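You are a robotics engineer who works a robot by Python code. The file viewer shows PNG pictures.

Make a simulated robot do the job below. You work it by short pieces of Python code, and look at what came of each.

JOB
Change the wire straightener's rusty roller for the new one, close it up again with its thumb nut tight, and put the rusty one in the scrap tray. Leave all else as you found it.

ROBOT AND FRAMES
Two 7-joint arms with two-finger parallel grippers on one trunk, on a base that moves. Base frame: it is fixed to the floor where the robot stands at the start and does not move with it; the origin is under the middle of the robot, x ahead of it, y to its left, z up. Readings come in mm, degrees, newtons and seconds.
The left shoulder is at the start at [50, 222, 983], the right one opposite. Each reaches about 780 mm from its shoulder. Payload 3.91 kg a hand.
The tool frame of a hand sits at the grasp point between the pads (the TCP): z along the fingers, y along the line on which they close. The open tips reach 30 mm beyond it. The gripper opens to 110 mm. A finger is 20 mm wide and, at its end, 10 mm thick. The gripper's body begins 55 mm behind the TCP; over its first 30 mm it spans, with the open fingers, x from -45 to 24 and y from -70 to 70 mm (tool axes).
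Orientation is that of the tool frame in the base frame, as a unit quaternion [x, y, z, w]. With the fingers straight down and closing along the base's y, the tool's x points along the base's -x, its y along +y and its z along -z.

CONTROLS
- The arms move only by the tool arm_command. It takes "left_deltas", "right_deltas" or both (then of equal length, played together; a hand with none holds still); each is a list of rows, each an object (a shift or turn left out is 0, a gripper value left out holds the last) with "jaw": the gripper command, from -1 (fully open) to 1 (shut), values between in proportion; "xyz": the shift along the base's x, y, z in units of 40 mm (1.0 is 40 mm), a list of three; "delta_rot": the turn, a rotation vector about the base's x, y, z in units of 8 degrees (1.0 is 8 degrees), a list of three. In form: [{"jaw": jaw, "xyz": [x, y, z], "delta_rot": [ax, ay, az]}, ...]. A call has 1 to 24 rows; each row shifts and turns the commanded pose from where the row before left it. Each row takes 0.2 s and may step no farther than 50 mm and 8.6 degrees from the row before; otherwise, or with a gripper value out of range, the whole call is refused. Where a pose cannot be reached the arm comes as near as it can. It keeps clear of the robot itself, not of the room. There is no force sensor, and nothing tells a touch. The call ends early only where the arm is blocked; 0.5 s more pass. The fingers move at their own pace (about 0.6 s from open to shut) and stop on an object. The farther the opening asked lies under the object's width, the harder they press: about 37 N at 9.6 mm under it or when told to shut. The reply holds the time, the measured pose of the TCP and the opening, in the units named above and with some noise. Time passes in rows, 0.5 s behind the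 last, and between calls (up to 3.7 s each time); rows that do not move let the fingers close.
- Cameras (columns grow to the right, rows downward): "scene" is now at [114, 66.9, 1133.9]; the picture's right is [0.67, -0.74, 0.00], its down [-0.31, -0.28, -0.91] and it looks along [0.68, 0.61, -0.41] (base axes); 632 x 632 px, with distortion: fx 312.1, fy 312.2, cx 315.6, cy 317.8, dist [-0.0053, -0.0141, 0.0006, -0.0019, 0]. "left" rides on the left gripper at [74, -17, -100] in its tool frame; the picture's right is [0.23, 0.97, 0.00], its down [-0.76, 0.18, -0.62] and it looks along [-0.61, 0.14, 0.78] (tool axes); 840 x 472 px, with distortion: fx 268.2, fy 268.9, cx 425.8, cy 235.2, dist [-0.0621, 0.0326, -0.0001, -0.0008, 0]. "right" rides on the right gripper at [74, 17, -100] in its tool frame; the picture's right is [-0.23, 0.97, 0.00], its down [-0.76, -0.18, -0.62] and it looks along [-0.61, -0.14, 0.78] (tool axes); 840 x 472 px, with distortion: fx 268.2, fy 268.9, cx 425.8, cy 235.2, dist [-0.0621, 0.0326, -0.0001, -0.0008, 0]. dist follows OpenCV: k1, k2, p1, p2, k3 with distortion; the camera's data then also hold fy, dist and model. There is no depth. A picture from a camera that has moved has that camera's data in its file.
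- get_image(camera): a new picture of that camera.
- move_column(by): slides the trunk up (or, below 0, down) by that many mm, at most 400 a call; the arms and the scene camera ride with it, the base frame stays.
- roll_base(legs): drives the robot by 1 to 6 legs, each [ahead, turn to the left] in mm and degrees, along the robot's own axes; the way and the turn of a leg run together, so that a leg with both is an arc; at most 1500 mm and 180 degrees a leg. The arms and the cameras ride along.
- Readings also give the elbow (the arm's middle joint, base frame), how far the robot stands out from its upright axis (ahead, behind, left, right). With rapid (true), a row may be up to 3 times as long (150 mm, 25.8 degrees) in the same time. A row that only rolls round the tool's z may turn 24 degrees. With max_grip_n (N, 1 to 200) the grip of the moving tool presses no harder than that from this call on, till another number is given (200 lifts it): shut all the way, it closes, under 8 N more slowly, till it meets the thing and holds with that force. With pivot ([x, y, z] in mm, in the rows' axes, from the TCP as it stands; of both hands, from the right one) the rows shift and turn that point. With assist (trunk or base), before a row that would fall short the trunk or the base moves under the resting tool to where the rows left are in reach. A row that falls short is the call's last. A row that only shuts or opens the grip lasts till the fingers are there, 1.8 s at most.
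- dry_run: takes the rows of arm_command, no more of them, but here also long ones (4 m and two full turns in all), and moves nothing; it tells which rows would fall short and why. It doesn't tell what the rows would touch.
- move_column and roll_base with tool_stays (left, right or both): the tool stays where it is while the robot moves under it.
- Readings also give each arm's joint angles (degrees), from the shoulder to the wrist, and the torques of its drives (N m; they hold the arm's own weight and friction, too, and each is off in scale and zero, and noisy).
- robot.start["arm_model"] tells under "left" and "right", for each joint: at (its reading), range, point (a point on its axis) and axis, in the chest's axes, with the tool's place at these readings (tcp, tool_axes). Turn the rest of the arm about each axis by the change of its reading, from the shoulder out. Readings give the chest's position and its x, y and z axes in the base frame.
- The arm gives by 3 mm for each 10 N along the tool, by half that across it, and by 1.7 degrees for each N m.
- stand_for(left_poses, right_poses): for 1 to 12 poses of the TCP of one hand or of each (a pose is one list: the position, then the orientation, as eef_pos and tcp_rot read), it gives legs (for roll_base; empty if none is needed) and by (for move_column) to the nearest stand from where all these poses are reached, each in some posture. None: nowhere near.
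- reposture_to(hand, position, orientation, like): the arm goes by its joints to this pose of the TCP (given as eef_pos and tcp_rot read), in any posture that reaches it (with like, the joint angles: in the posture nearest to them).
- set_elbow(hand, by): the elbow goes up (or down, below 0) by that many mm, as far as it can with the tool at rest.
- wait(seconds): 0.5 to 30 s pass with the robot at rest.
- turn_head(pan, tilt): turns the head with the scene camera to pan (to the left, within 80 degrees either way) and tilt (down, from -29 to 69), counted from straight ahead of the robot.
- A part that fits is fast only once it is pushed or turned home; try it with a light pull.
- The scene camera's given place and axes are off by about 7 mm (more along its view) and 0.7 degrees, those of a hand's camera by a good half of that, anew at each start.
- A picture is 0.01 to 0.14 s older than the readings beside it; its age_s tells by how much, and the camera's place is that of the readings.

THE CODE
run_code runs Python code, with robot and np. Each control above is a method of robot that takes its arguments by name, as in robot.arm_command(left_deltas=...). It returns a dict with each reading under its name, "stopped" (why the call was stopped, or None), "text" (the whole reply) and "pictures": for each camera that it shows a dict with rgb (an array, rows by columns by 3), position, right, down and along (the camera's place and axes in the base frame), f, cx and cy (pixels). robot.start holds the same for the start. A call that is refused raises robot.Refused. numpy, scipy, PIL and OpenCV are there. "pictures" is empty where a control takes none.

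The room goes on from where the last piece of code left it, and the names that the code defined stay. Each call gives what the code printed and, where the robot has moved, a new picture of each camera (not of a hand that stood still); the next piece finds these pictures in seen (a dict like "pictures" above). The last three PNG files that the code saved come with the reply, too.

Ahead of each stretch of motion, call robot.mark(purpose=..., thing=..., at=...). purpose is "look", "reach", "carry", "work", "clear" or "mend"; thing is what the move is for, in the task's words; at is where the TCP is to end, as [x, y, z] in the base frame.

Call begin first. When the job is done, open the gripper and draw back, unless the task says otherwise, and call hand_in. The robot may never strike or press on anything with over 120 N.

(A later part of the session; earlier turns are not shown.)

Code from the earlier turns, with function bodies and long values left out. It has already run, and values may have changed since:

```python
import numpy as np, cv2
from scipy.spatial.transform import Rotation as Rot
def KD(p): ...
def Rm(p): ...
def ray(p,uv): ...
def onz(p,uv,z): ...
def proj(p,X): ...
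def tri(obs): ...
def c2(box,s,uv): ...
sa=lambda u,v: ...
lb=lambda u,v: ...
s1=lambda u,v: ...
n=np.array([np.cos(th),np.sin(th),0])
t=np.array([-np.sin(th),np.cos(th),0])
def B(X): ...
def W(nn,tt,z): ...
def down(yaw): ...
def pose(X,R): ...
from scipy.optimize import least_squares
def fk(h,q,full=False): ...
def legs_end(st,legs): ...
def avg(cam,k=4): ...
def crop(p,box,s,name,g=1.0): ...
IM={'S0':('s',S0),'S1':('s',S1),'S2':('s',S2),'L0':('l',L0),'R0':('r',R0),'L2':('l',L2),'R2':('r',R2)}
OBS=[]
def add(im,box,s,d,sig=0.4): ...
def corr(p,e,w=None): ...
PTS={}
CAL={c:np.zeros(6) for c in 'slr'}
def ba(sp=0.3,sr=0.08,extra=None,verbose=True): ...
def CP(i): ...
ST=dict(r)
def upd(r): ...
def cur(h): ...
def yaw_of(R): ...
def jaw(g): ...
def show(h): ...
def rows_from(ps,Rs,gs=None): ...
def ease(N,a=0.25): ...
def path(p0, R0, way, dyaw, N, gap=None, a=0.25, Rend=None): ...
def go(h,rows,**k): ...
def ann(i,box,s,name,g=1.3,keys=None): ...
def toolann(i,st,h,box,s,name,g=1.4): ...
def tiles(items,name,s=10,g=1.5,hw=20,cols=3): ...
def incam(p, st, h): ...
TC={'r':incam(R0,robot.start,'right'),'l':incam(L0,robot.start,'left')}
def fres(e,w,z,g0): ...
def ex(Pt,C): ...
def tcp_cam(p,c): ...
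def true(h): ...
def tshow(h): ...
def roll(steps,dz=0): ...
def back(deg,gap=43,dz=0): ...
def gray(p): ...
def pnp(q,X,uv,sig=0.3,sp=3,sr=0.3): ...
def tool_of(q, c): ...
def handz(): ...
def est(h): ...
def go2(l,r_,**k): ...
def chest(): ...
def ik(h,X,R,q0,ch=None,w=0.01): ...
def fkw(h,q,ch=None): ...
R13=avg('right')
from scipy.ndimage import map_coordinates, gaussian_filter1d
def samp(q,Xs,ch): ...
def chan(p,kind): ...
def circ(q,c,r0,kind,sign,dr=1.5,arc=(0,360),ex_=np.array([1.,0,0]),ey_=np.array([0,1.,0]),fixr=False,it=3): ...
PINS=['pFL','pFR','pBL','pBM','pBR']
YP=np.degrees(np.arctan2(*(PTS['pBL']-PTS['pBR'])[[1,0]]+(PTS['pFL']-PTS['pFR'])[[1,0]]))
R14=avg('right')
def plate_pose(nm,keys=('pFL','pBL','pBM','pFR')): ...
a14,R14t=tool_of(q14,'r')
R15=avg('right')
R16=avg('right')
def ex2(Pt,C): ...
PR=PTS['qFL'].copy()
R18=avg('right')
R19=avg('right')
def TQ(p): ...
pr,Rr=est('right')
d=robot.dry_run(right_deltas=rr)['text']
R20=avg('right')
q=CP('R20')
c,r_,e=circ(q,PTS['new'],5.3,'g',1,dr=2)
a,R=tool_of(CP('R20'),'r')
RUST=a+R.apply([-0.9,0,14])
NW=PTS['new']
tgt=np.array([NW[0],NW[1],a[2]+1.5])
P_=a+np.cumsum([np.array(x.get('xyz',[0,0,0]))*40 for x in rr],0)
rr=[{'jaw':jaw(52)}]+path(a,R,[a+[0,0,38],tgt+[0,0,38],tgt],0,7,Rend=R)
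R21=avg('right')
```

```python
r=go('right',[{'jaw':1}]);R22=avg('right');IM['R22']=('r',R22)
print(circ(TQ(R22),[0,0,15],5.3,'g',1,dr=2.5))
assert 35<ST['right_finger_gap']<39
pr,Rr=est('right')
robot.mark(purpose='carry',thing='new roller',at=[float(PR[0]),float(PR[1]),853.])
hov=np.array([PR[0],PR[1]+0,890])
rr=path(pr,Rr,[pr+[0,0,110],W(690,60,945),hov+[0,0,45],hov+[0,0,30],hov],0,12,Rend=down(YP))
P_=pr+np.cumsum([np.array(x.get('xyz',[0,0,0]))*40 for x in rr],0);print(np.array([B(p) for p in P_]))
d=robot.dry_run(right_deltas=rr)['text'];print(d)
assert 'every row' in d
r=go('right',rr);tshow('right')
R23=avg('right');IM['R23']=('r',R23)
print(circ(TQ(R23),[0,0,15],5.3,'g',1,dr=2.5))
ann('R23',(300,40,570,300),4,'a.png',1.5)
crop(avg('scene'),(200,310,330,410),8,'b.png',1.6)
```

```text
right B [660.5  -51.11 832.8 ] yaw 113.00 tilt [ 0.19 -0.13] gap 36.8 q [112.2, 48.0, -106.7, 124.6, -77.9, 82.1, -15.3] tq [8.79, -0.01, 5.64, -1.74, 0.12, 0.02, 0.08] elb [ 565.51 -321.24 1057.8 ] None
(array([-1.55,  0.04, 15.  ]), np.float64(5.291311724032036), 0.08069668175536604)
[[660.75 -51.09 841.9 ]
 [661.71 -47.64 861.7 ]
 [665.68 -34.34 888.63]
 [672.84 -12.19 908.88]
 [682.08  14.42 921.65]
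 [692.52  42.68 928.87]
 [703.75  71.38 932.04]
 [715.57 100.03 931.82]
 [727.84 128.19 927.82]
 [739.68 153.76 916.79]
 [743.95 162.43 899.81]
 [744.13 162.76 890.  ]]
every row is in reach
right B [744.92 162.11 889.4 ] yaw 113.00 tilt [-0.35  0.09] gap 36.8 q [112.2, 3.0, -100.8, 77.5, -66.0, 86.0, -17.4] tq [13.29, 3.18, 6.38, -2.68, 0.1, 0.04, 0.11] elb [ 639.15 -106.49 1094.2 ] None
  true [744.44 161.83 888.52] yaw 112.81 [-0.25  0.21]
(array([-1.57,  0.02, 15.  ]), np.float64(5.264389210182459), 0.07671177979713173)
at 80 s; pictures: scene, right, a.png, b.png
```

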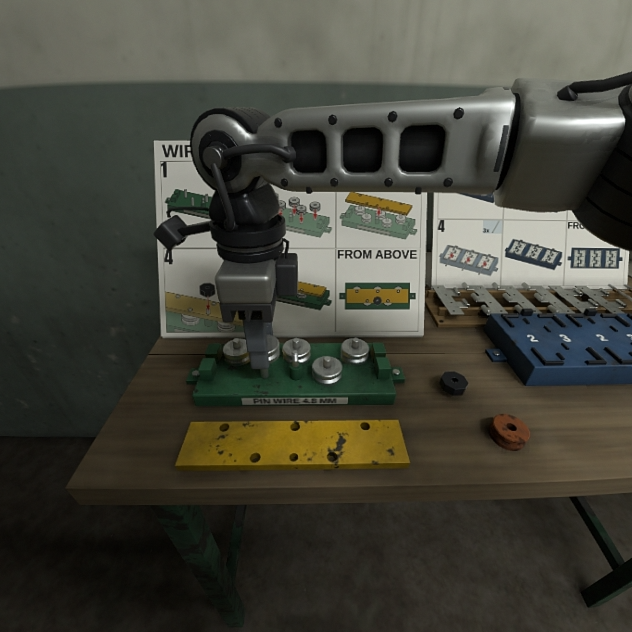

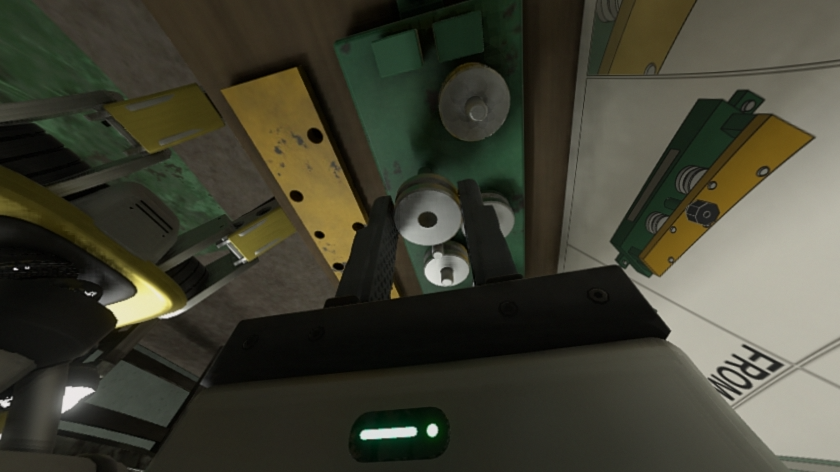

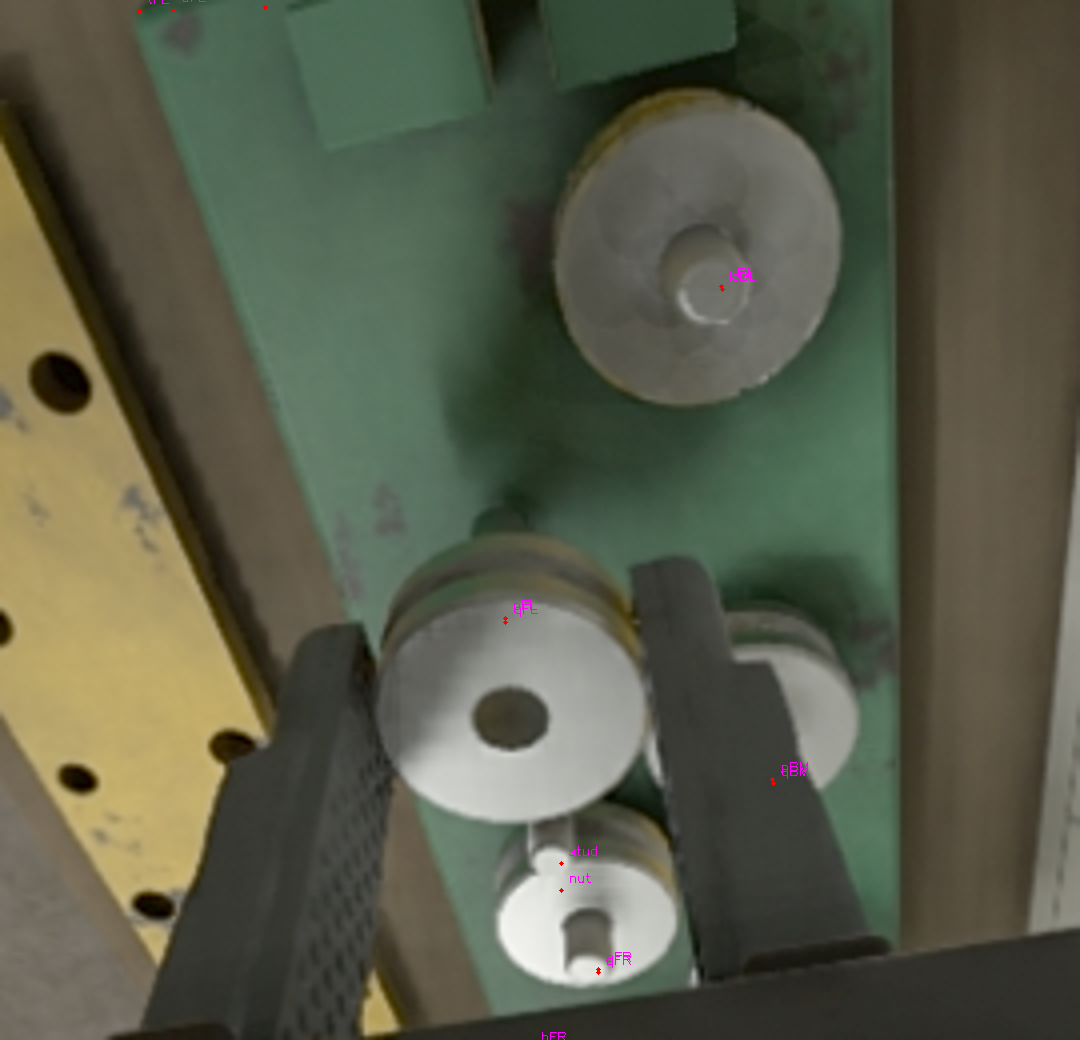

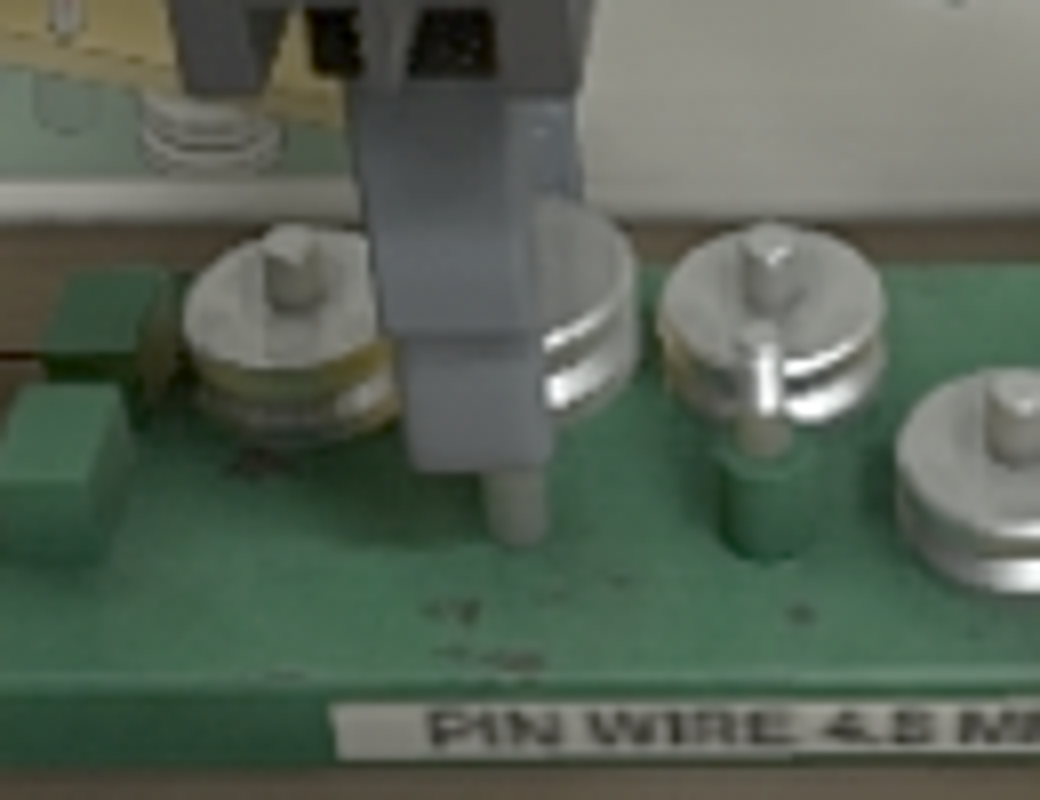

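```python
def track(ref,qref,Xs,p,q0,hw=9):
    # warp the reference by a horizontal plane through each landmark, match, then PnP
    gr=chan(ref,'g');gp=chan(p,'g');uv=[];ok=[]
    for X_ in Xs:
        u0=proj(q0,X_);g=np.mgrid[-hw:hw+1,-hw:hw+1];U=np.stack([u0[0]+g[1],u0[1]+g[0]],-1).reshape(-1,2)
        K,D=KD(q0);nn=cv2.undistortPoints(U[:,None,:],K,D)[:,0];d=np.c_[nn,np.ones(len(nn))]@Rm(q0).T
        Pw=np.array(q0['position'])+d*((X_[2]-q0['position'][2])/d[:,2])[:,None]
        T=samp(qref,Pw,gr);T=(T-T.mean())/T.std()
        def sc(s):
            v=map_coordinates(gp,[U[:,1]+s[1],U[:,0]+s[0]],order=1,mode='nearest');v=(v-v.mean())/(v.std()+1e-6);return v-T
        best=min(((dx,dy) for dx in range(-6,7) for dy in range(-6,7)),key=lambda s:(sc(s)**2).sum())
        s=least_squares(sc,np.array(best)+0.01,diff_step=None,x_scale=1,method='lm');ncc=1-(s.fun**2).mean()/2
        uv.append(u0+s.x);ok.append(ncc)
    return np.array(uv),np.array(ok)
def locate(nm,refnm,Xs,qref=None,thr=0.8,v=True):
    p=IM[nm][1];q0=corr(p,CAL['r']);qref=qref or CP(refnm)
    Xs=np.array(Xs);u=np.atleast_2d(proj(q0,Xs));Xs=Xs[(u[:,1]>8)&(u[:,0]>8)&(u[:,0]<832)]
    uv,ok=track(IM[refnm][1],qref,Xs,p,q0);m=ok>thr
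    q,s=pnp(q0,Xs[m],uv[m],sig=0.25,sr=0.1);a,R=tool_of(q,'r')
    if v:print(nm,B(a),'yaw %.2f'%yaw_of(R),np.degrees(B(R.as_matrix()[:,2])[:2]),'ncc',ok,'res',np.abs(s.fun[:-6]).reshape(-1,2).max(1)*0.25)
    return q,a,R
q17=CP('R17');f=lambda uv,z:onz(q17,c2((250,20),4,uv),z)
XL=[PTS['qBL'],PTS['qFR'],PTS['stud'],f((396,120),820.8),f((538,236),840.5),f((772,181),840.5),f((942,139),840.5),f((1050,155),820.8),f((575,600),820.8),f((270,461),810),f((192,701),810),f((203,476),810),f((202,189),810),f((120,516),810)]
res={}
for nm in('R18','R19','R23'):
    q,a,R=locate(nm,'R17',XL);res[nm]=(a,R)
    print('   roller axis at bottom',B(a+R.apply([-1.0,0,31.5])-PR*[1,1,0]))
```

```text
R18 [743.68 162.43 851.72] yaw 112.96 [0.33 0.22] ncc [ 0.39  0.27  0.47  0.99 -0.16  0.92  0.96  0.93  0.8   1.    1.    0.99  1.    1.  ] res [ 0.15  0.24  0.12  0.36 12.32  0.08  0.01  0.03  0.09  0.05]
   roller axis at bottom [ -0.27  -1.21 820.22]
R19 [743.64 162.42 890.01] yaw 113.00 [0.29 0.14] ncc [0.8  0.99 0.99 0.99 0.95 0.96 0.99 0.97 0.81 1.   1.   1.   1.   1.  ] res [0.19 0.08 0.05 0.05 0.01 0.22 0.24 0.1  6.17 0.09 0.06 0.08 0.02 0.04]
   roller axis at bottom [ -0.33  -1.26 858.5 ]
R23 [745.82 161.44 888.82] yaw 112.98 [-0.14  0.14] ncc [0.83 1.   0.99 0.99 0.94 0.93 0.99 0.99 0.81 1.   1.   1.   1.   1.  ] res [0.32 0.13 0.1  0.12 0.16 2.52 0.21 0.11 5.98 0.03 0.02 0.05 0.08 0.06]
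   roller axis at bottom [  1.61  -2.24 857.32]
at 80 s; pictures: none, as the robot has not moved
```

```python
q20=CP('R20');f=lambda uv,z:onz(q20,uv,z)
XT=[PTS['nutB'],f((657,238),809.4),f((700,150),800),f((740,60),800),f((470,60),800),f((500,150),800),f((310,130),800),f((620,40),800),f((330,185),800),f((660,120),800)]
q21,a21,R21t=locate('R21','R20',XT,thr=0.85)
c,r_,e=circ(q21,PTS['new'],5.3,'g',1,dr=2);uvn=proj(q21,c)
Xn,e=tri([(q21,uvn),(q20,[o[2] for o in OBS if o[0]=='R20' and o[1]=='new'][0])]);print(B(Xn),e,R21t.inv().apply(Xn-a21))
print(R21t.inv().apply(onz(q21,uvn,PTS['new'][2])-a21))
# second estimate: landmarks of the straightener
qq=corr(R21,CAL['r']);c,r_,e=circ(qq,PTS['lugR'],4,'r',-1,dr=2);print(B(c),r_,e)
c2_,r_,e=circ(qq,PTS['nutB'],4,'g',1,dr=2);print(B(c2_),r_,e)
qb,s=pnp(qq,np.array([PTS['lugR'],PTS['nutB'],PTS['new']]),np.array([proj(qq,c),proj(qq,c2_),uvn]),sr=0.08);ab,Rb=tool_of(qb,'r');print(B(ab),Rb.inv().apply(PTS['new']-ab),s.fun)
# pin top in the tool frame while the rusty roller was on it
for z in(0,0.5,1):print(circ(TQ(R18),[0,0,z],3.9,'b',-1,dr=1.5))
for z in(13,14):print(circ(TQ(R18),[0,0,z],18.7,'r',-1,arc=(125,235),fixr=True))
for nm,p in(('rust',R19),('new',R23)):
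    print(nm,[circ(TQ(p),[-1,0,z],18.7,'g',0,dr=1.2,arc=(-50,50),fixr=True)[0] for z in(30,)])
```

```text
R21 [661.18 -49.03 832.67] yaw 112.92 [ 0.03 -0.17] ncc [0.93 0.72 0.96 0.96 0.26 0.49 0.36 0.63 0.7  0.95] res [1.35 4.02 1.96 3.56]
[662.32 -52.85 814.26] [0.5, 0.5] [-3.76  1.17 18.42]
[-2.04  1.07 15.8 ]
[760.03 -14.99 809.47] 5.318748165666419 0.22520542061317306
[734.86 -84.46 818.36] 4.142953955827034 0.07894307719577487
[662.01 -50.94 831.89] [-1.56  1.19 15.03] [ 0.56  0.11 -1.19 -0.41  0.12  0.2   0.33  0.42  0.03  0.3   0.03 -0.26]
(array([0.56, 0.48, 0.  ]), np.float64(3.7098083478499593), 0.04980543771525969)
(array([0.18, 0.4 , 0.5 ]), np.float64(3.729318889943441), 0.04869098070837019)
(array([-0.21,  0.31,  1.  ]), np.float64(3.743647662557477), 0.05018055462206994)
(array([ 0.13,  0.29, 13.  ]), 18.7, 0.09183841472547272)
(array([-0.69,  0.05, 14.  ]), 18.7, 0.10361686530954728)
rust [array([ 0.07,  0.04, 30.  ])]
new [array([-0.2 ,  0.37, 30.  ])]
at 80 s; pictures: none, as the robot has not moved
```

```python
XL2=[XL[i] for i in(0,1,2,3,4,6,7,9,10,11,12,13)]
a,R=res['R23']
d=W(744.1,163.5,885.8)-a
r=go('right',[{'xyz':list(d*0.6/40)},{'xyz':list(d*0.4/40)}])
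R24=avg('right');IM['R24']=('r',R24)
q,a,R=locate('R24','R17',XL2)
```

```text
right B [742.19 164.6  887.5 ] yaw 113.00 tilt [-0.19  0.13] gap 36.8 q [112.1, 2.8, -100.9, 77.8, -66.2, 85.7, -16.9] tq [12.38, 2.46, 6.08, -2.91, 0.09, 0.01, 0.12] elb [ 641.23 -107.72 1092.3 ] None
R24 [743.84 163.57 886.41] yaw 112.97 [-0.16  0.02] ncc [0.77 0.97 0.98 1.   0.96 0.99 0.98 1.   1.   0.99 1.   1.  ] res [0.09 0.3  0.11 0.04 0.47 0.05 0.04 0.06 0.05 0.03 0.05]
at 81 s; pictures: scene
```

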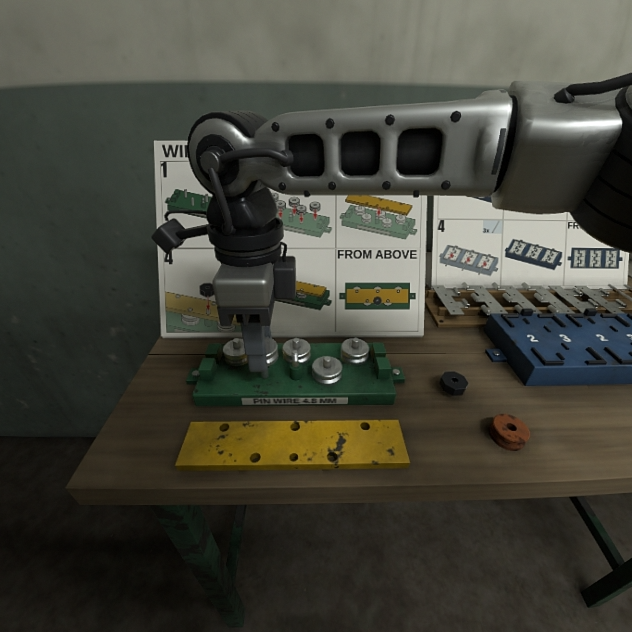

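```python
d=W(0.2,0,0)
r=go('right',[{'xyz':list((d+[0,0,-2])/40)}]+[{'xyz':[0,0,-2/40]}]*3)
R25=avg('right');IM['R25']=('r',R25)
q,a,R=locate('R25','R17',XL2)
print(circ(TQ(R25),[0,0,15],5.3,'g',1,dr=2.5))
ann('R25',(330,120,530,300),5,'a.png',1.3,keys=['qFL'])
```

```text
right B [743.32 164.44 881.1 ] yaw 113.00 tilt [-0.35  0.09] gap 36.8 q [111.4, 2.8, -101.3, 78.2, -66.8, 84.9, -16.6] tq [12.16, 3.11, 6.02, -2.81, 0.11, -0.02, 0.09] elb [ 640.85 -108.1  1085.9 ] None
R25 [743.9  163.73 879.2 ] yaw 112.98 [-0.11  0.08] ncc [0.76 0.67 0.94 0.99 0.94 0.98 0.97 1.   1.   0.99 1.   1.  ] res [0.71 0.06 0.08 0.16 0.07 0.06 0.03 0.06 0.09 0.05]
(array([-1.56,  0.03, 15.  ]), np.float64(5.267745644026001), 0.07147224742362557)
at 82 s; pictures: scene, right, a.png
```

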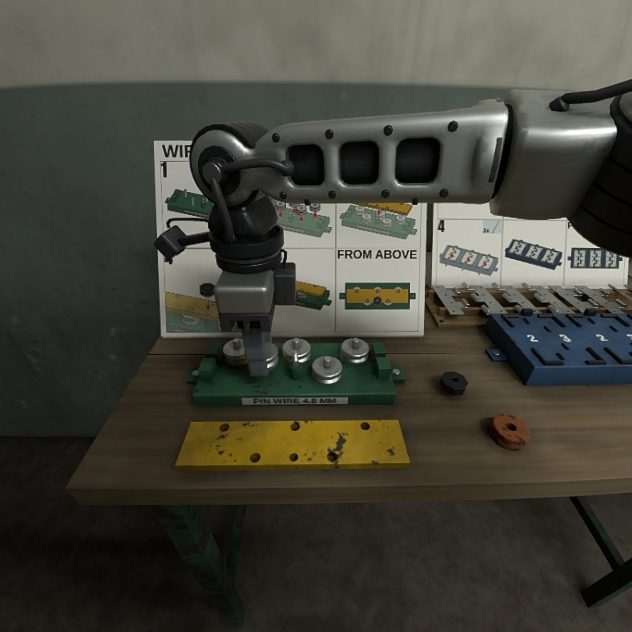

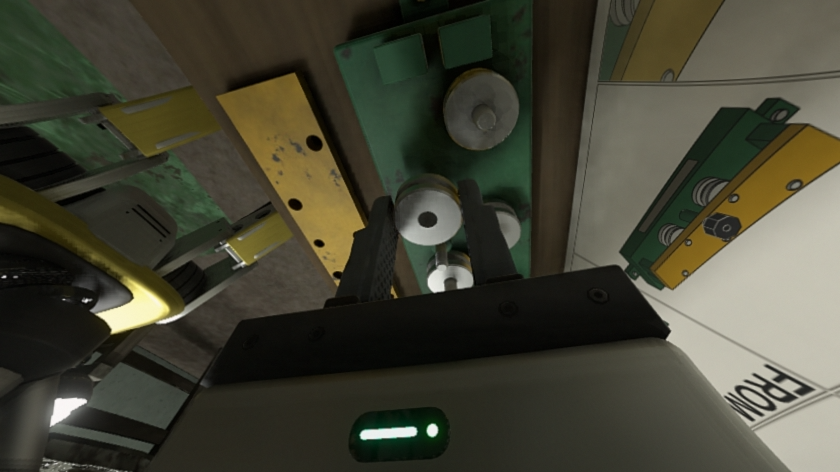

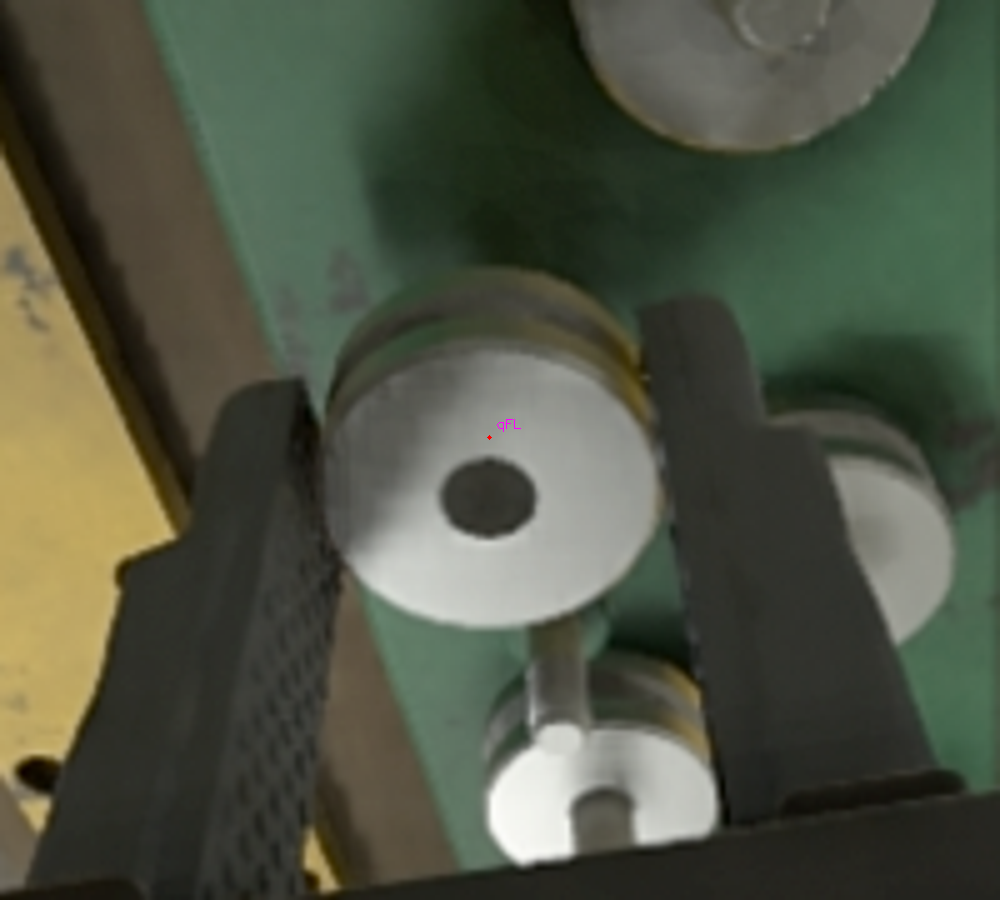

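```python
r=go('right',[{'xyz':[0,0,-d/40]} for d in (3,5,6,6,4,2.7)])
R26=avg('right');IM['R26']=('r',R26)
q,a,R=locate('R26','R18',XL2,qref=locate('R18','R17',XL2,v=False)[0])
ann('R26',(330,120,530,300),5,'a.png',1.3,keys=['qFL'])
```

```text
right B [742.53 164.13 854.4 ] yaw 112.84 tilt [-0.1   0.06] gap 36.8 q [109.1, 2.8, -102.9, 79.5, -68.9, 82.3, -15.7] tq [10.47, 1.63, 4.43, -2.3, 0.05, -0.16, 0.12] elb [ 643.84 -107.23 1077.6 ] None
R26 [744.32 163.73 853.09] yaw 112.91 [-0.27  0.31] ncc [0.87 0.96 0.93 0.99 0.99 0.99 0.98 1.   1.   0.99 1.   1.  ] res [0.31 0.88 0.66 0.16 0.19 0.07 0.31 0.07 0.17 0.11 0.07 0.04]
at 84 s; pictures: scene, right, a.png
```

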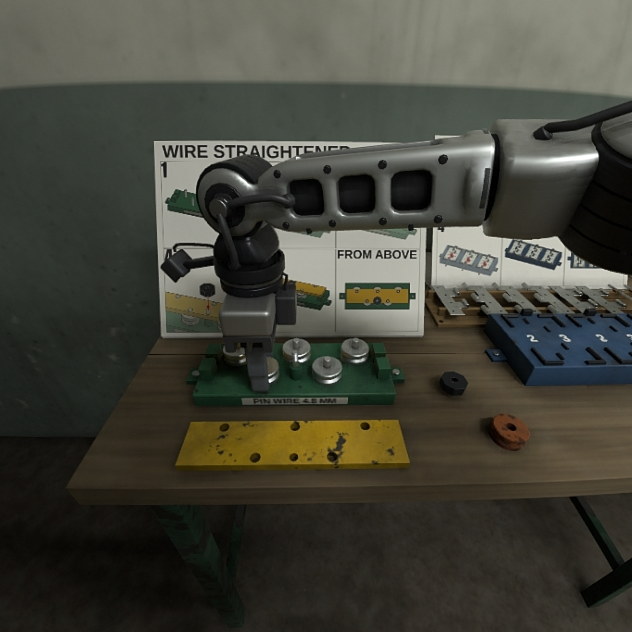

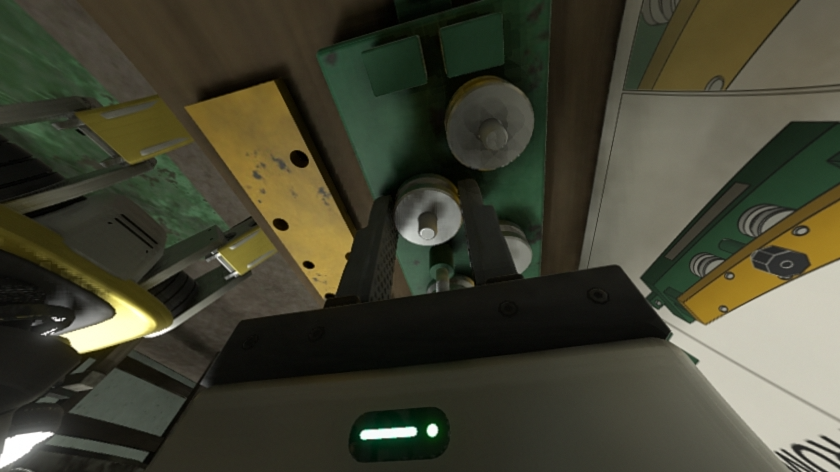

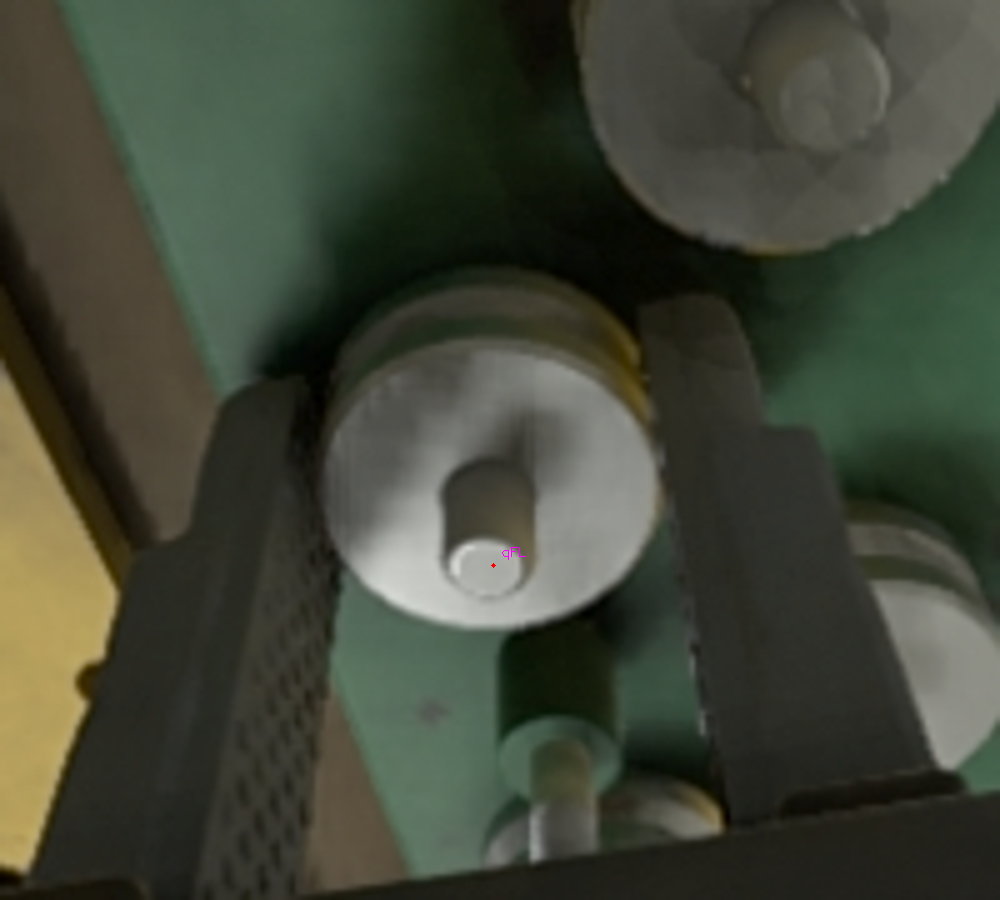

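```python
a16,R16t=tool_of(CP('R16'),'r');print(B(a16))
tg=a16+[0,0,1.0]
robot.mark(purpose='reach',thing='top plate',at=[float(v) for v in tg])
rr=[{'jaw':jaw(50)}]+path(a,R,[a+[0,0,75],W(700,150,935),tg+[0,0,105],tg+[0,0,60],tg],YP-yaw_of(R),11)
for x in rr[4:]:x['jaw']=jaw(67)
P_=a+np.cumsum([np.array(x.get('xyz',[0,0,0]))*40 for x in rr],0);print(np.array([B(p) for p in P_]))
d=robot.dry_run(right_deltas=rr)['text'];print(d)
```

```text
[656.79 122.12 830.69]
[[744.32 163.73 853.09]
 [744.12 163.66 860.89]
 [742.13 163.   877.09]
 [734.25 160.11 898.93]
 [719.24 153.95 915.65]
 [699.17 144.8  923.07]
 [678.9  134.59 918.4 ]
 [664.92 126.94 901.57]
 [658.86 123.4  879.23]
 [657.03 122.28 855.84]
 [656.8  122.13 839.49]
 [656.79 122.12 831.69]]
every row is in reach
at 84 s; pictures: scene
```

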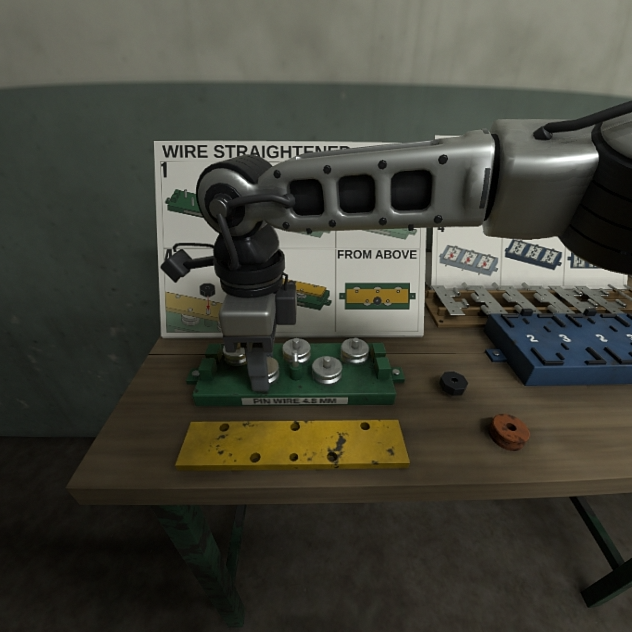

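```python
r=go('right',rr);tshow('right')
R27=avg('right');IM['R27']=('r',R27)
HT={k:R14t.inv().apply(PTS[k]-a14) for k in('pFL','pBL','pBM','pFR')}
def plate_in_hand(p,v=True):
    q=TQ(p);uv=[];X_=[]
    for k,h in HT.items():
        c,r_,e=circ(q,h,5.4,'y',1,dr=3.0,it=4);uv.append(proj(q,c));X_.append(h)
    uv=np.array(uv);X_=np.array(X_);c0=np.array([0,0,21.6])
    def f(w):
        Y=Rot.from_rotvec(np.radians(w[3:])).apply(X_-c0)+c0+w[:3]
        return np.r_[((proj(q,Y)-uv)/np.array([.12,.12,.15,.35])[:,None]).ravel(),w[3]/0.2,w[4]/0.3]
    s=least_squares(f,np.zeros(6))
    if v:print('plate shift',s.x,'res',s.fun)
    return s.x
for p in(R14,R15,R16,R27):plate_in_hand(p)
crop(R27,(290,0,570,280),4,'a.png',1.3)
```

```text
right B [655.41 121.75 832.7 ] yaw 112.84 tilt [ 0.16 -0.38] gap 66.8 q [111.7, 12.6, -103.9, 107.2, -71.9, 76.2, 0.9] tq [10.34, 1.95, 5.97, -2.17, 0.07, 0.0, 0.11] elb [ 638.38 -158.17 1087.6 ] None
  true [655.83 122.11 831.01] yaw 112.79 [ 0.1  -0.42]
plate shift [ 0.26  0.18 -0.02  0.1  -0.27 -0.05] res [ 0.22  0.13 -0.12 -0.18 -0.04  0.6  -0.12 -1.33  0.5  -0.91]
plate shift [ 0.19  0.17  0.2   0.15 -0.46 -0.1 ] res [-0.34 -0.04  0.15 -0.11 -0.43  0.98  1.78 -2.01  0.74 -1.53]
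plate shift [ 0.31  0.2  -0.03  0.06  0.08 -0.02] res [-0.05 -0.29 -0.02  0.05 -0.15  0.38  0.74 -0.14  0.3   0.25]
plate shift [-0.14  0.67  0.57  0.11  0.13 -0.04] res [-0.05 -0.5  -0.1   0.1  -0.01  0.64  0.75 -0.29  0.53  0.44]
at 87 s; pictures: scene, right, a.png
```

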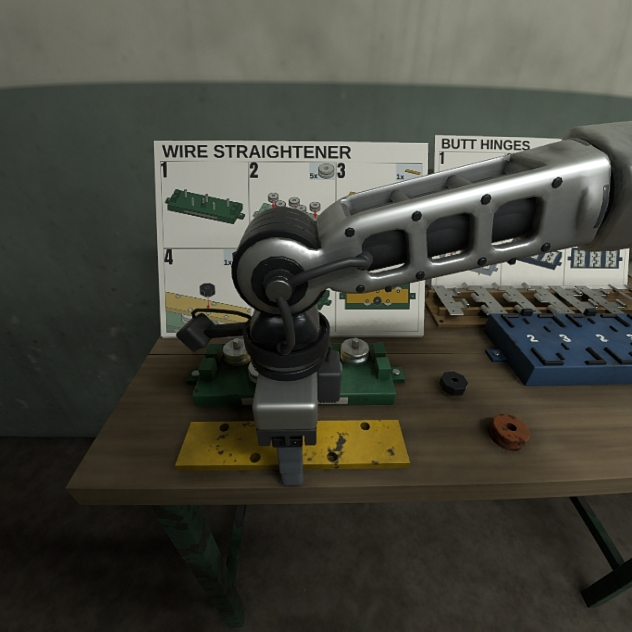

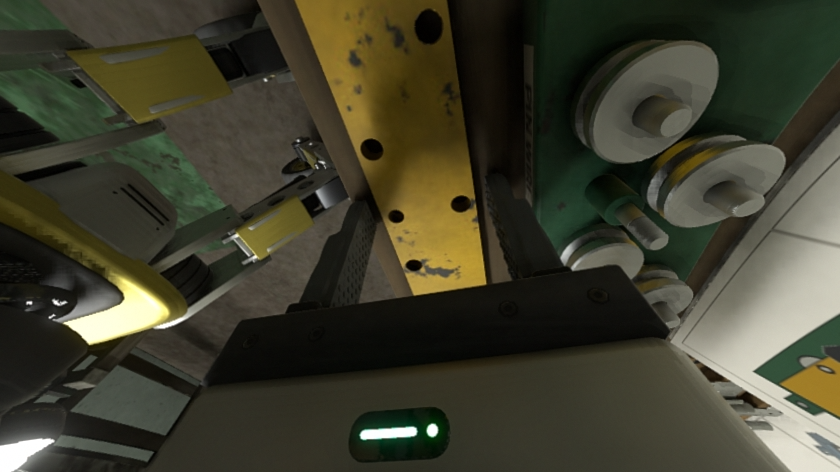

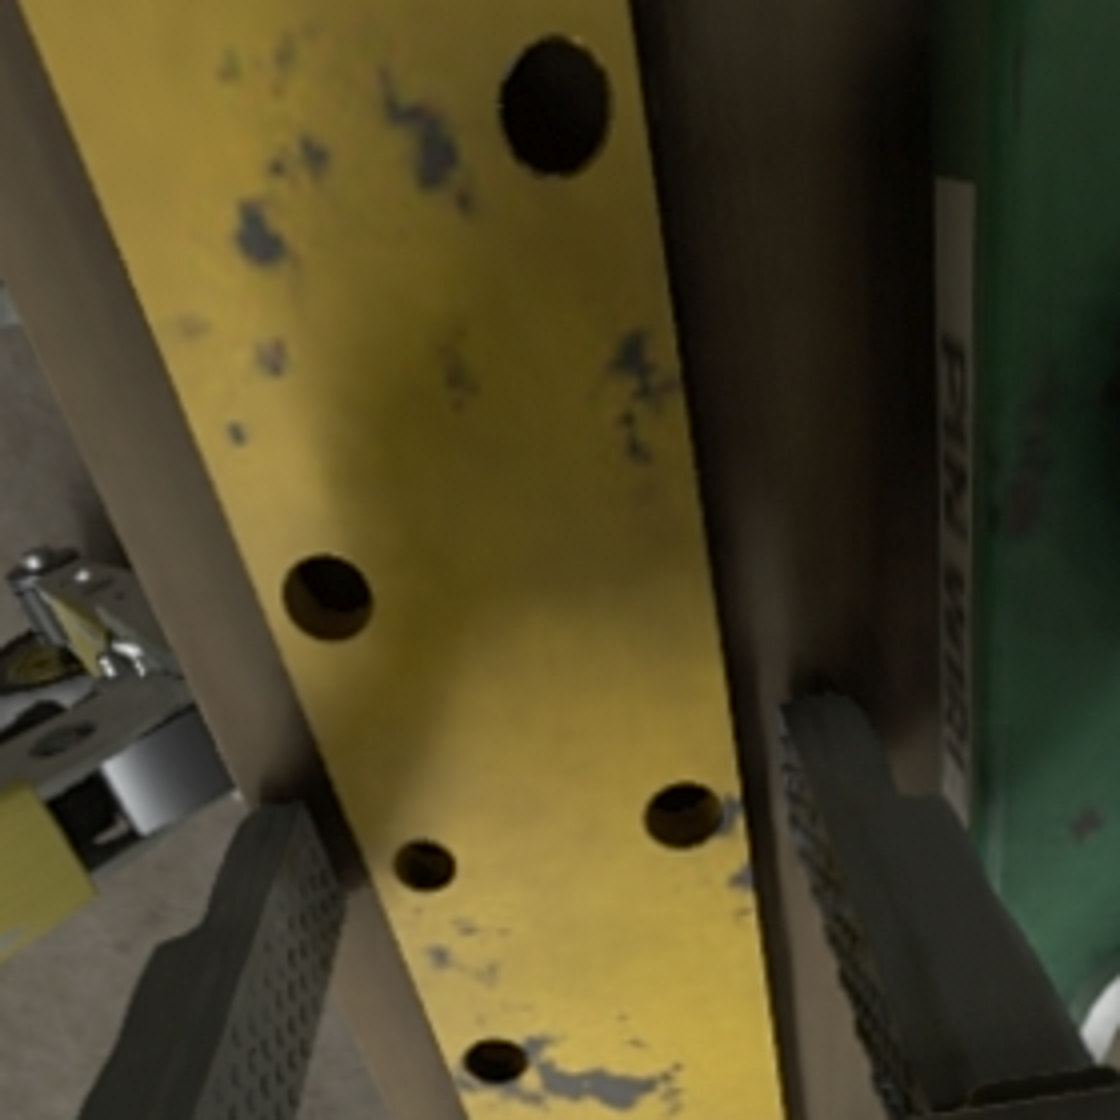

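```python
r=go('right',[{'jaw':1}]);assert 51<ST['right_finger_gap']<55
pr,Rr=est('right')
robot.mark(purpose='carry',thing='top plate',at=[float(v) for v in a14])
hov=np.array([a14[0],a14[1],900.])
rr=path(pr,Rr,[pr+[0,0,75],W(655,123,935),W(700,123,925),hov+[0,0,25],hov],112.97-yaw_of(Rr),11,Rend=down(112.97))
P_=pr+np.cumsum([np.array(x.get('xyz',[0,0,0]))*40 for x in rr],0);print(np.array([B(p) for p in P_]))
assert all(p[2]>896 for p in P_ if B(p)[0]>668)
d=robot.dry_run(right_deltas=rr)['text'];print(d)
assert 'every row' in d
r=go('right',rr);tshow('right')
R28=avg('right');IM['R28']=('r',R28);plate_in_hand(R28)
ann('R28',(250,0,570,280),4,'a.png',1.5,keys=['qBL','stud'])
crop(avg('scene'),(180,290,420,420),6,'b.png',1.6)
```

```text
right B [655.54 121.81 832.9 ] yaw 112.84 tilt [ 0.16 -0.38] gap 52.9 q [111.7, 12.6, -103.9, 107.1, -71.8, 76.2, 0.8] tq [10.7, 1.79, 5.81, -2.43, 0.16, 0.16, 0.03] elb [ 638.38 -158.17 1087.6 ] None
[[655.77 122.15 838.59]
 [655.84 122.18 853.  ]
 [656.62 122.26 873.7 ]
 [659.82 122.42 894.14]
 [669.68 122.64 912.09]
 [687.95 122.81 921.28]
 [708.55 122.9  922.97]
 [729.14 122.93 920.77]
 [748.99 122.92 914.99]
 [760.38 122.91 906.49]
 [762.34 122.91 900.  ]]
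every row is in reach
right B [762.2  123.85 899.7 ] yaw 112.91 tilt [0. 0.] gap 52.9 q [111.9, 8.9, -99.9, 79.0, -67.5, 88.1, -21.1] tq [13.74, 2.73, 6.78, -2.99, 0.05, 0.04, 0.08] elb [ 642.56 -136.76 1089.7 ] None
  true [762.96 124.42 897.79] yaw 113.04 [0.04 0.16]
plate shift [-0.38  0.18  1.17 -0.   -0.61 -0.15] res [ 0.51  1.02 -0.13 -0.43  0.26 -0.07 -2.05 -1.68 -0.01 -2.04]
at 90 s; pictures: scene, right, a.png, b.png
```

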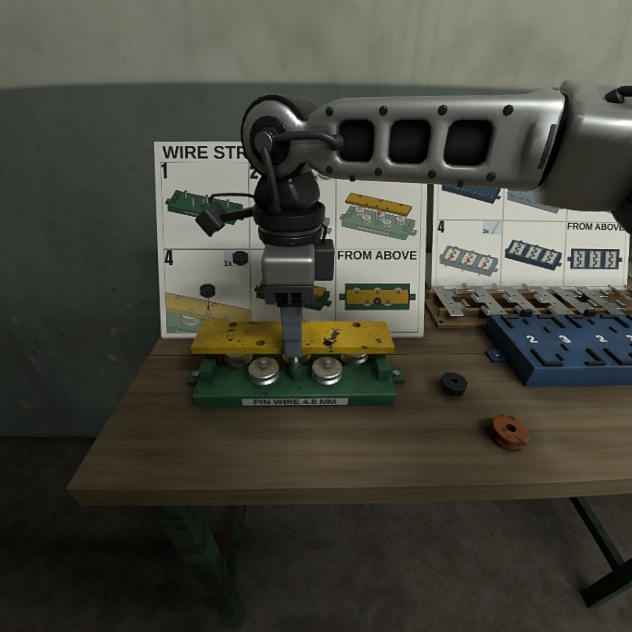

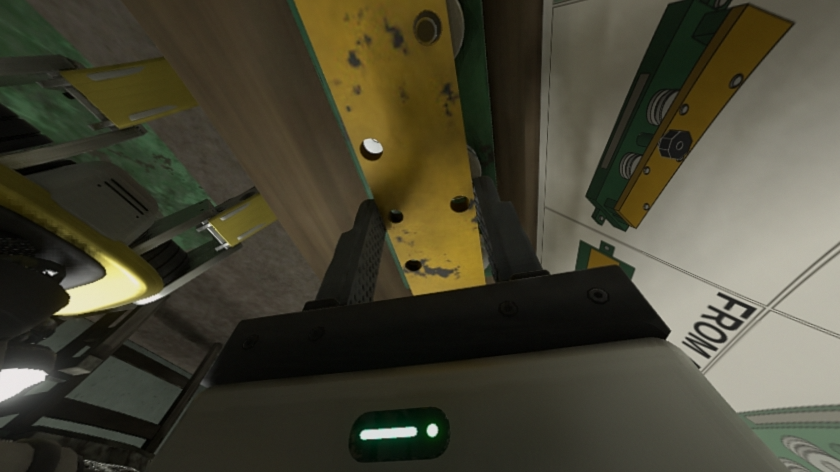

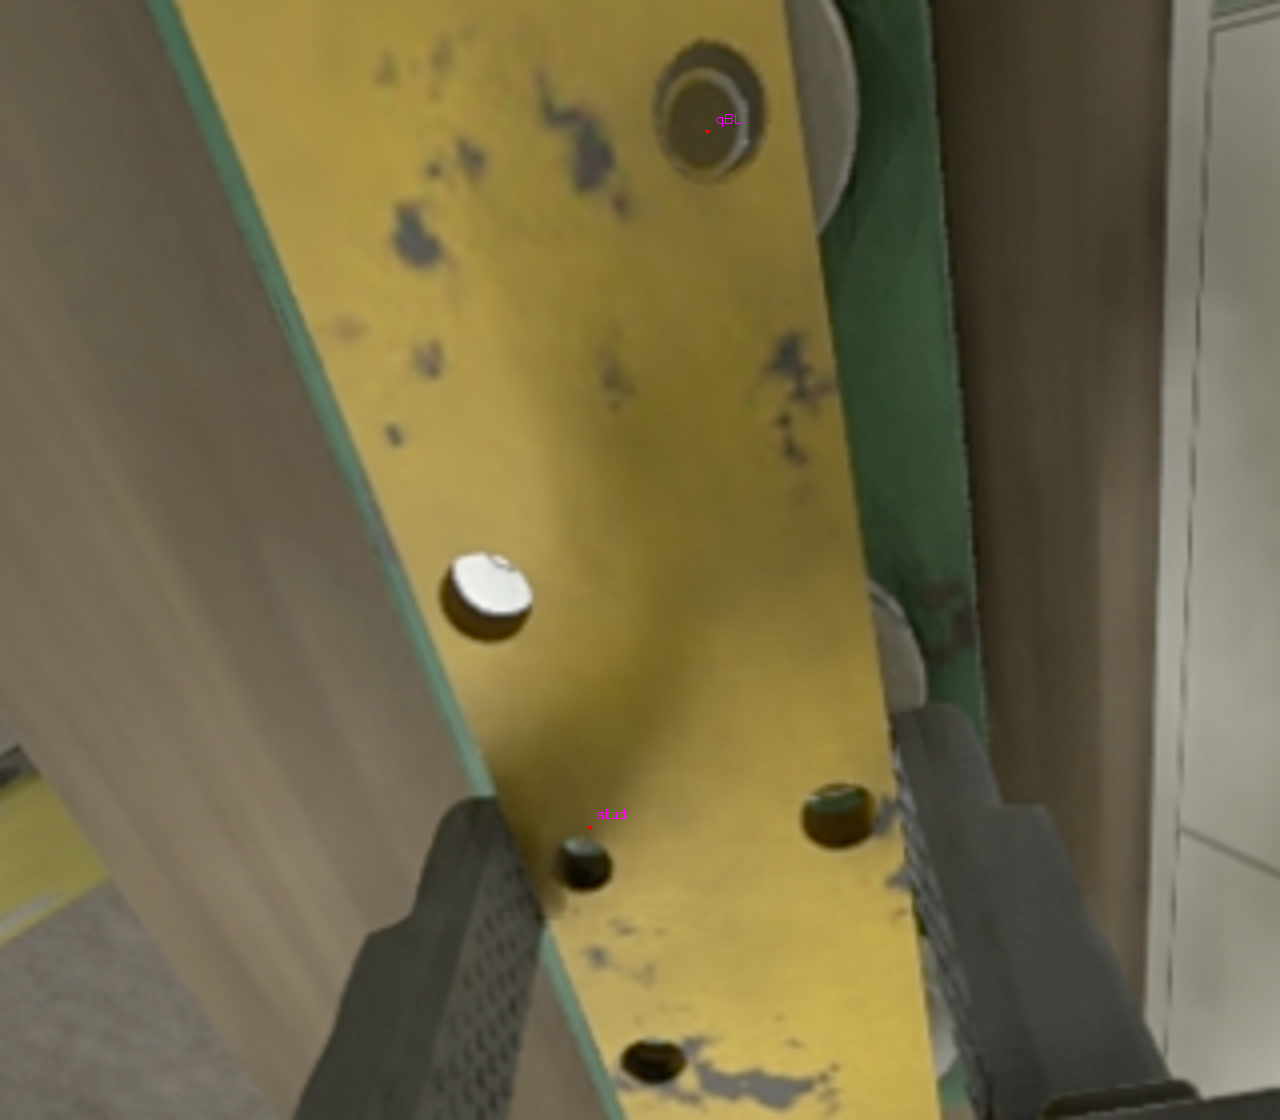

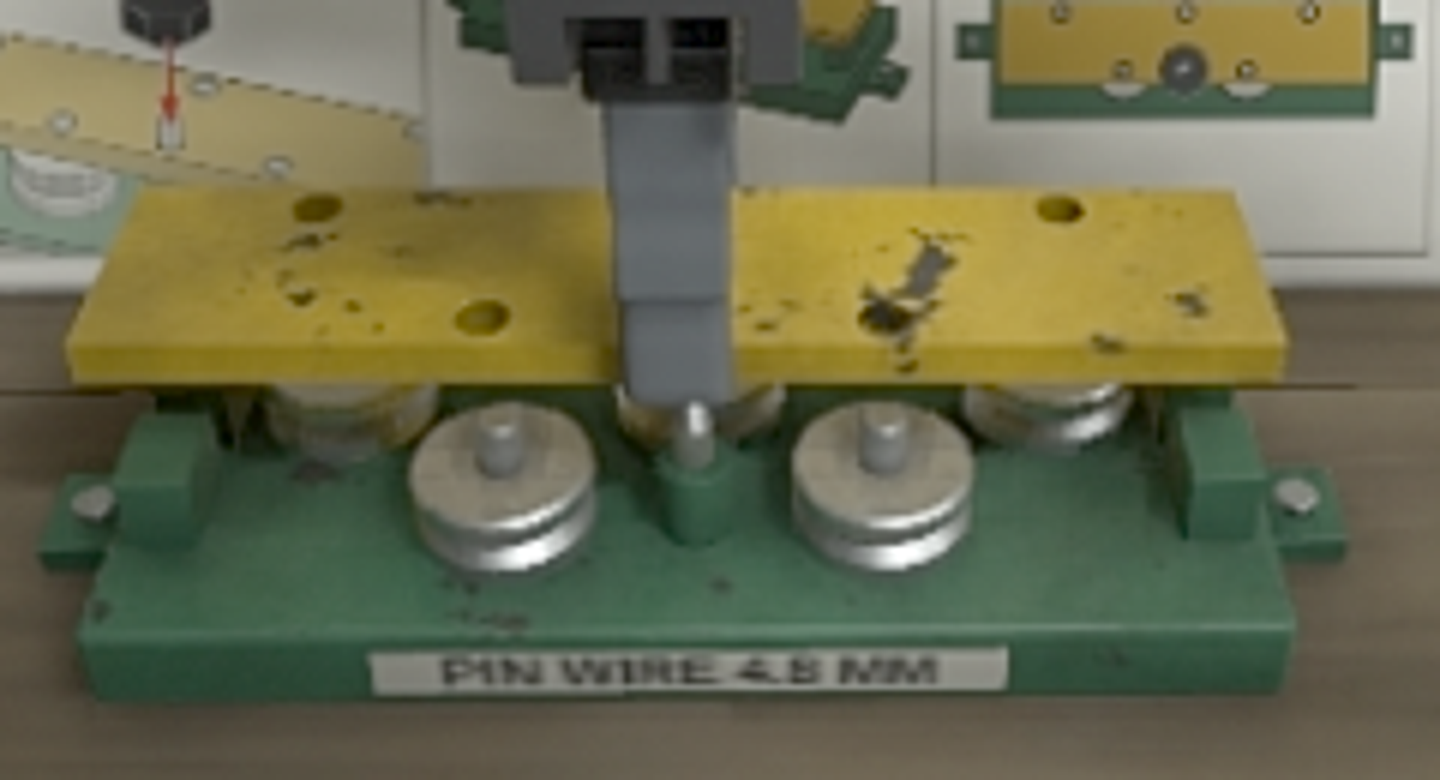

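```python
q13=CP('R13')
def onsheet(q,uv):
    o,d=ray(q,uv);p0=W(850,0,800);nn=np.cross(t,W(135,0,266));return o+d*((p0-o)@nn)/(d@nn)
XS=[onsheet(q13,uv) for uv in[(600,215),(628,166),(680,145),(668,105),(745,78),(806,18),(548,208),(640,228),(770,310),(742,310),(610,250)]]
XB=[onz(q13,uv,820.8) for uv in[(490,152)]]
def lkp(p0,p1,pts,w=17):
    pts=np.array(pts,np.float32);u,st,_=cv2.calcOpticalFlowPyrLK(gray(p0),gray(p1),pts,None,winSize=(w,w),maxLevel=2,criteria=(3,50,0.001));return u.astype(float)
XA=np.array(XS+XB)
# plate texture in the tool frame, from the first grip
tq=TQ(R14)
def ontool(uv,z):o,d=ray(tq,uv);return o+d*(z-o[2])/d[2]
PUV=[(353,58),(365,39),(396,35),(448,92),(448,110),(356,90),(348,108),(437,271),(402,92)]
PX=np.array([ontool(u,21.6) for u in PUV])
def plate_in_hand2(p):
    def nrm(x):
        g=x['rgb'][...,0].astype(np.float32);g=g/cv2.GaussianBlur(g,(0,0),8);return {'rgb':np.repeat(np.clip(g*150,0,255).astype(np.uint8)[...,None],3,2)}
    u=lkp(nrm(R14),nrm(p),PUV,15);c0=np.array([0,0,21.6])
    hs=[proj(TQ(p),circ(TQ(p),HT[k],5.4,'y',1,dr=2)[0])-proj(tq,circ(tq,HT[k],5.4,'y',1,dr=2)[0])+proj(tq,HT[k]) for k in('pBL','pBM')]
    X_=np.r_[PX,[HT['pBL'],HT['pBM']]];u=np.r_[u,hs]
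    f=lambda w:np.r_[((proj(tq,Rot.from_rotvec(np.radians(w[3:])).apply(X_-c0)+c0+w[:3])-u)/0.15).ravel(),w[3]/0.3,w[4]/0.5]
    s=least_squares(f,np.zeros(6),loss='soft_l1');print('plate in hand',s.x,np.abs(s.fun).max());return s.x
def plate_err(nm,pinuv=None):
    p=IM[nm][1];q0=corr(p,CAL['r'])
    uv,ok=track(R13,q13,XA,p,q0);m=ok>0.85;X_=XA[m];uv=uv[m]
    if pinuv is not None:X_=np.r_[X_,[PTS['qBL']]*3];uv=np.r_[uv,[pinuv]*3]
    q,s=pnp(q0,X_,uv,sig=0.25,sr=0.1);a,R=tool_of(q,'r');print(B(a),yaw_of(R),np.degrees(B(R.as_matrix()[:,2])[:2]),ok,np.abs(s.fun).max())
    w=plate_in_hand2(p);c0=np.array([0,0,21.6]);Rw=Rot.from_rotvec(np.radians(w[3:]))
    out={}
    for k in PINS+['stud']:
        h=R14t.inv().apply(np.array([*PTS[k][:2],841.0])-a14);Y=a+R.apply(Rw.apply(h-c0)+c0+w[:3]);out[k]=B(Y-[*PTS[k][:2],0]);print(' ',k,out[k])
    return a,R,out
for p in(R15,R16,R27):plate_in_hand2(p)
o=plate_err('R28')
o=plate_err('R28',c2((250,0),4,(703,125)))
print(B(a14),B(tool_of(CP('R14'),'r')[0]))
```

```text
plate in hand [-0.01 -0.02  0.06  0.06 -0.01 -0.01] 1.371233220859646
plate in hand [ 0.01  0.01  0.01 -0.1  -0.06 -0.01] 1.6549205916235603
plate in hand [-0.41  0.44  0.58 -0.03  0.09 -0.01] 1.958848927952772
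[763.35 123.9  899.49] 113.07295570815951 [-0.01  0.12] [1.   0.99 0.95 0.99 0.99 1.   0.96 1.   0.98 0.99 1.   0.63] 1.9470116152456853
plate in hand [-0.53 -0.03  0.83  0.06  0.06 -0.01] 2.6375086983910023
  pFL [  0.86   0.63 867.96]
  pFR [  1.05   0.63 867.37]
  pBL [  0.77   0.71 868.19]
  pBM [  0.96   0.71 867.61]
  pBR [  1.14   0.71 867.02]
  stud [  0.96   0.63 867.66]
[763.44 123.78 899.44] 113.09417944306776 [-0.01  0.13] [1.   0.99 0.95 0.99 0.99 1.   0.96 1.   0.98 0.99 1.   0.63] 1.5796970498745964
plate in hand [-0.53 -0.03  0.83  0.06  0.06 -0.01] 2.6375086983910023
  pFL [  0.93   0.51 867.91]
  pFR [  1.14   0.51 867.31]
  pBL [  0.82   0.61 868.16]
  pBM [  1.04   0.61 867.55]
  pBR [  1.25   0.61 866.95]
  stud [  1.04   0.51 867.61]
[762.34 122.91 872.02] [762.09 122.68 872.14]
at 90 s; pictures: none, as the robot has not moved
```

```python
d=W(-1.0,-0.4,-3.0);rot=-0.33*n+np.array([0,0,-0.12])
r=go('right',[{'xyz':list(d/40),'delta_rot':list(rot/8)}])
R29=avg('right');IM['R29']=('r',R29)
o=plate_err('R29')
crop(R29,(400,0,460,60),12,'a.png',1.8)
```

```text
right B [763.21 123.41 896.5 ] yaw 113.00 tilt [ 0.16 -0.38] gap 52.9 q [111.6, 8.8, -100.3, 79.1, -67.9, 88.1, -21.0] tq [13.79, 2.12, 6.81, -3.11, 0.12, 0.13, 0.08] elb [ 640.67 -134.85 1092.8 ] None
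[763.3  123.4  895.45] 113.06497522189342 [-0.   -0.41] [1.   0.96 0.97 1.   0.99 1.   0.89 1.   0.99 1.   1.   0.6 ] 0.8471444529445762
plate in hand [-0.53 -0.01  0.82  0.04  0.07 -0.01] 2.0429586081229445
  pFL [  0.83  -0.17 863.56]
  pFR [  1.01  -0.17 863.71]
  pBL [  0.74  -0.08 863.44]
  pBM [  0.92  -0.08 863.59]
  pBR [  1.1   -0.08 863.74]
  stud [  0.92  -0.17 863.63]
at 91 s; pictures: scene, right, a.png
```

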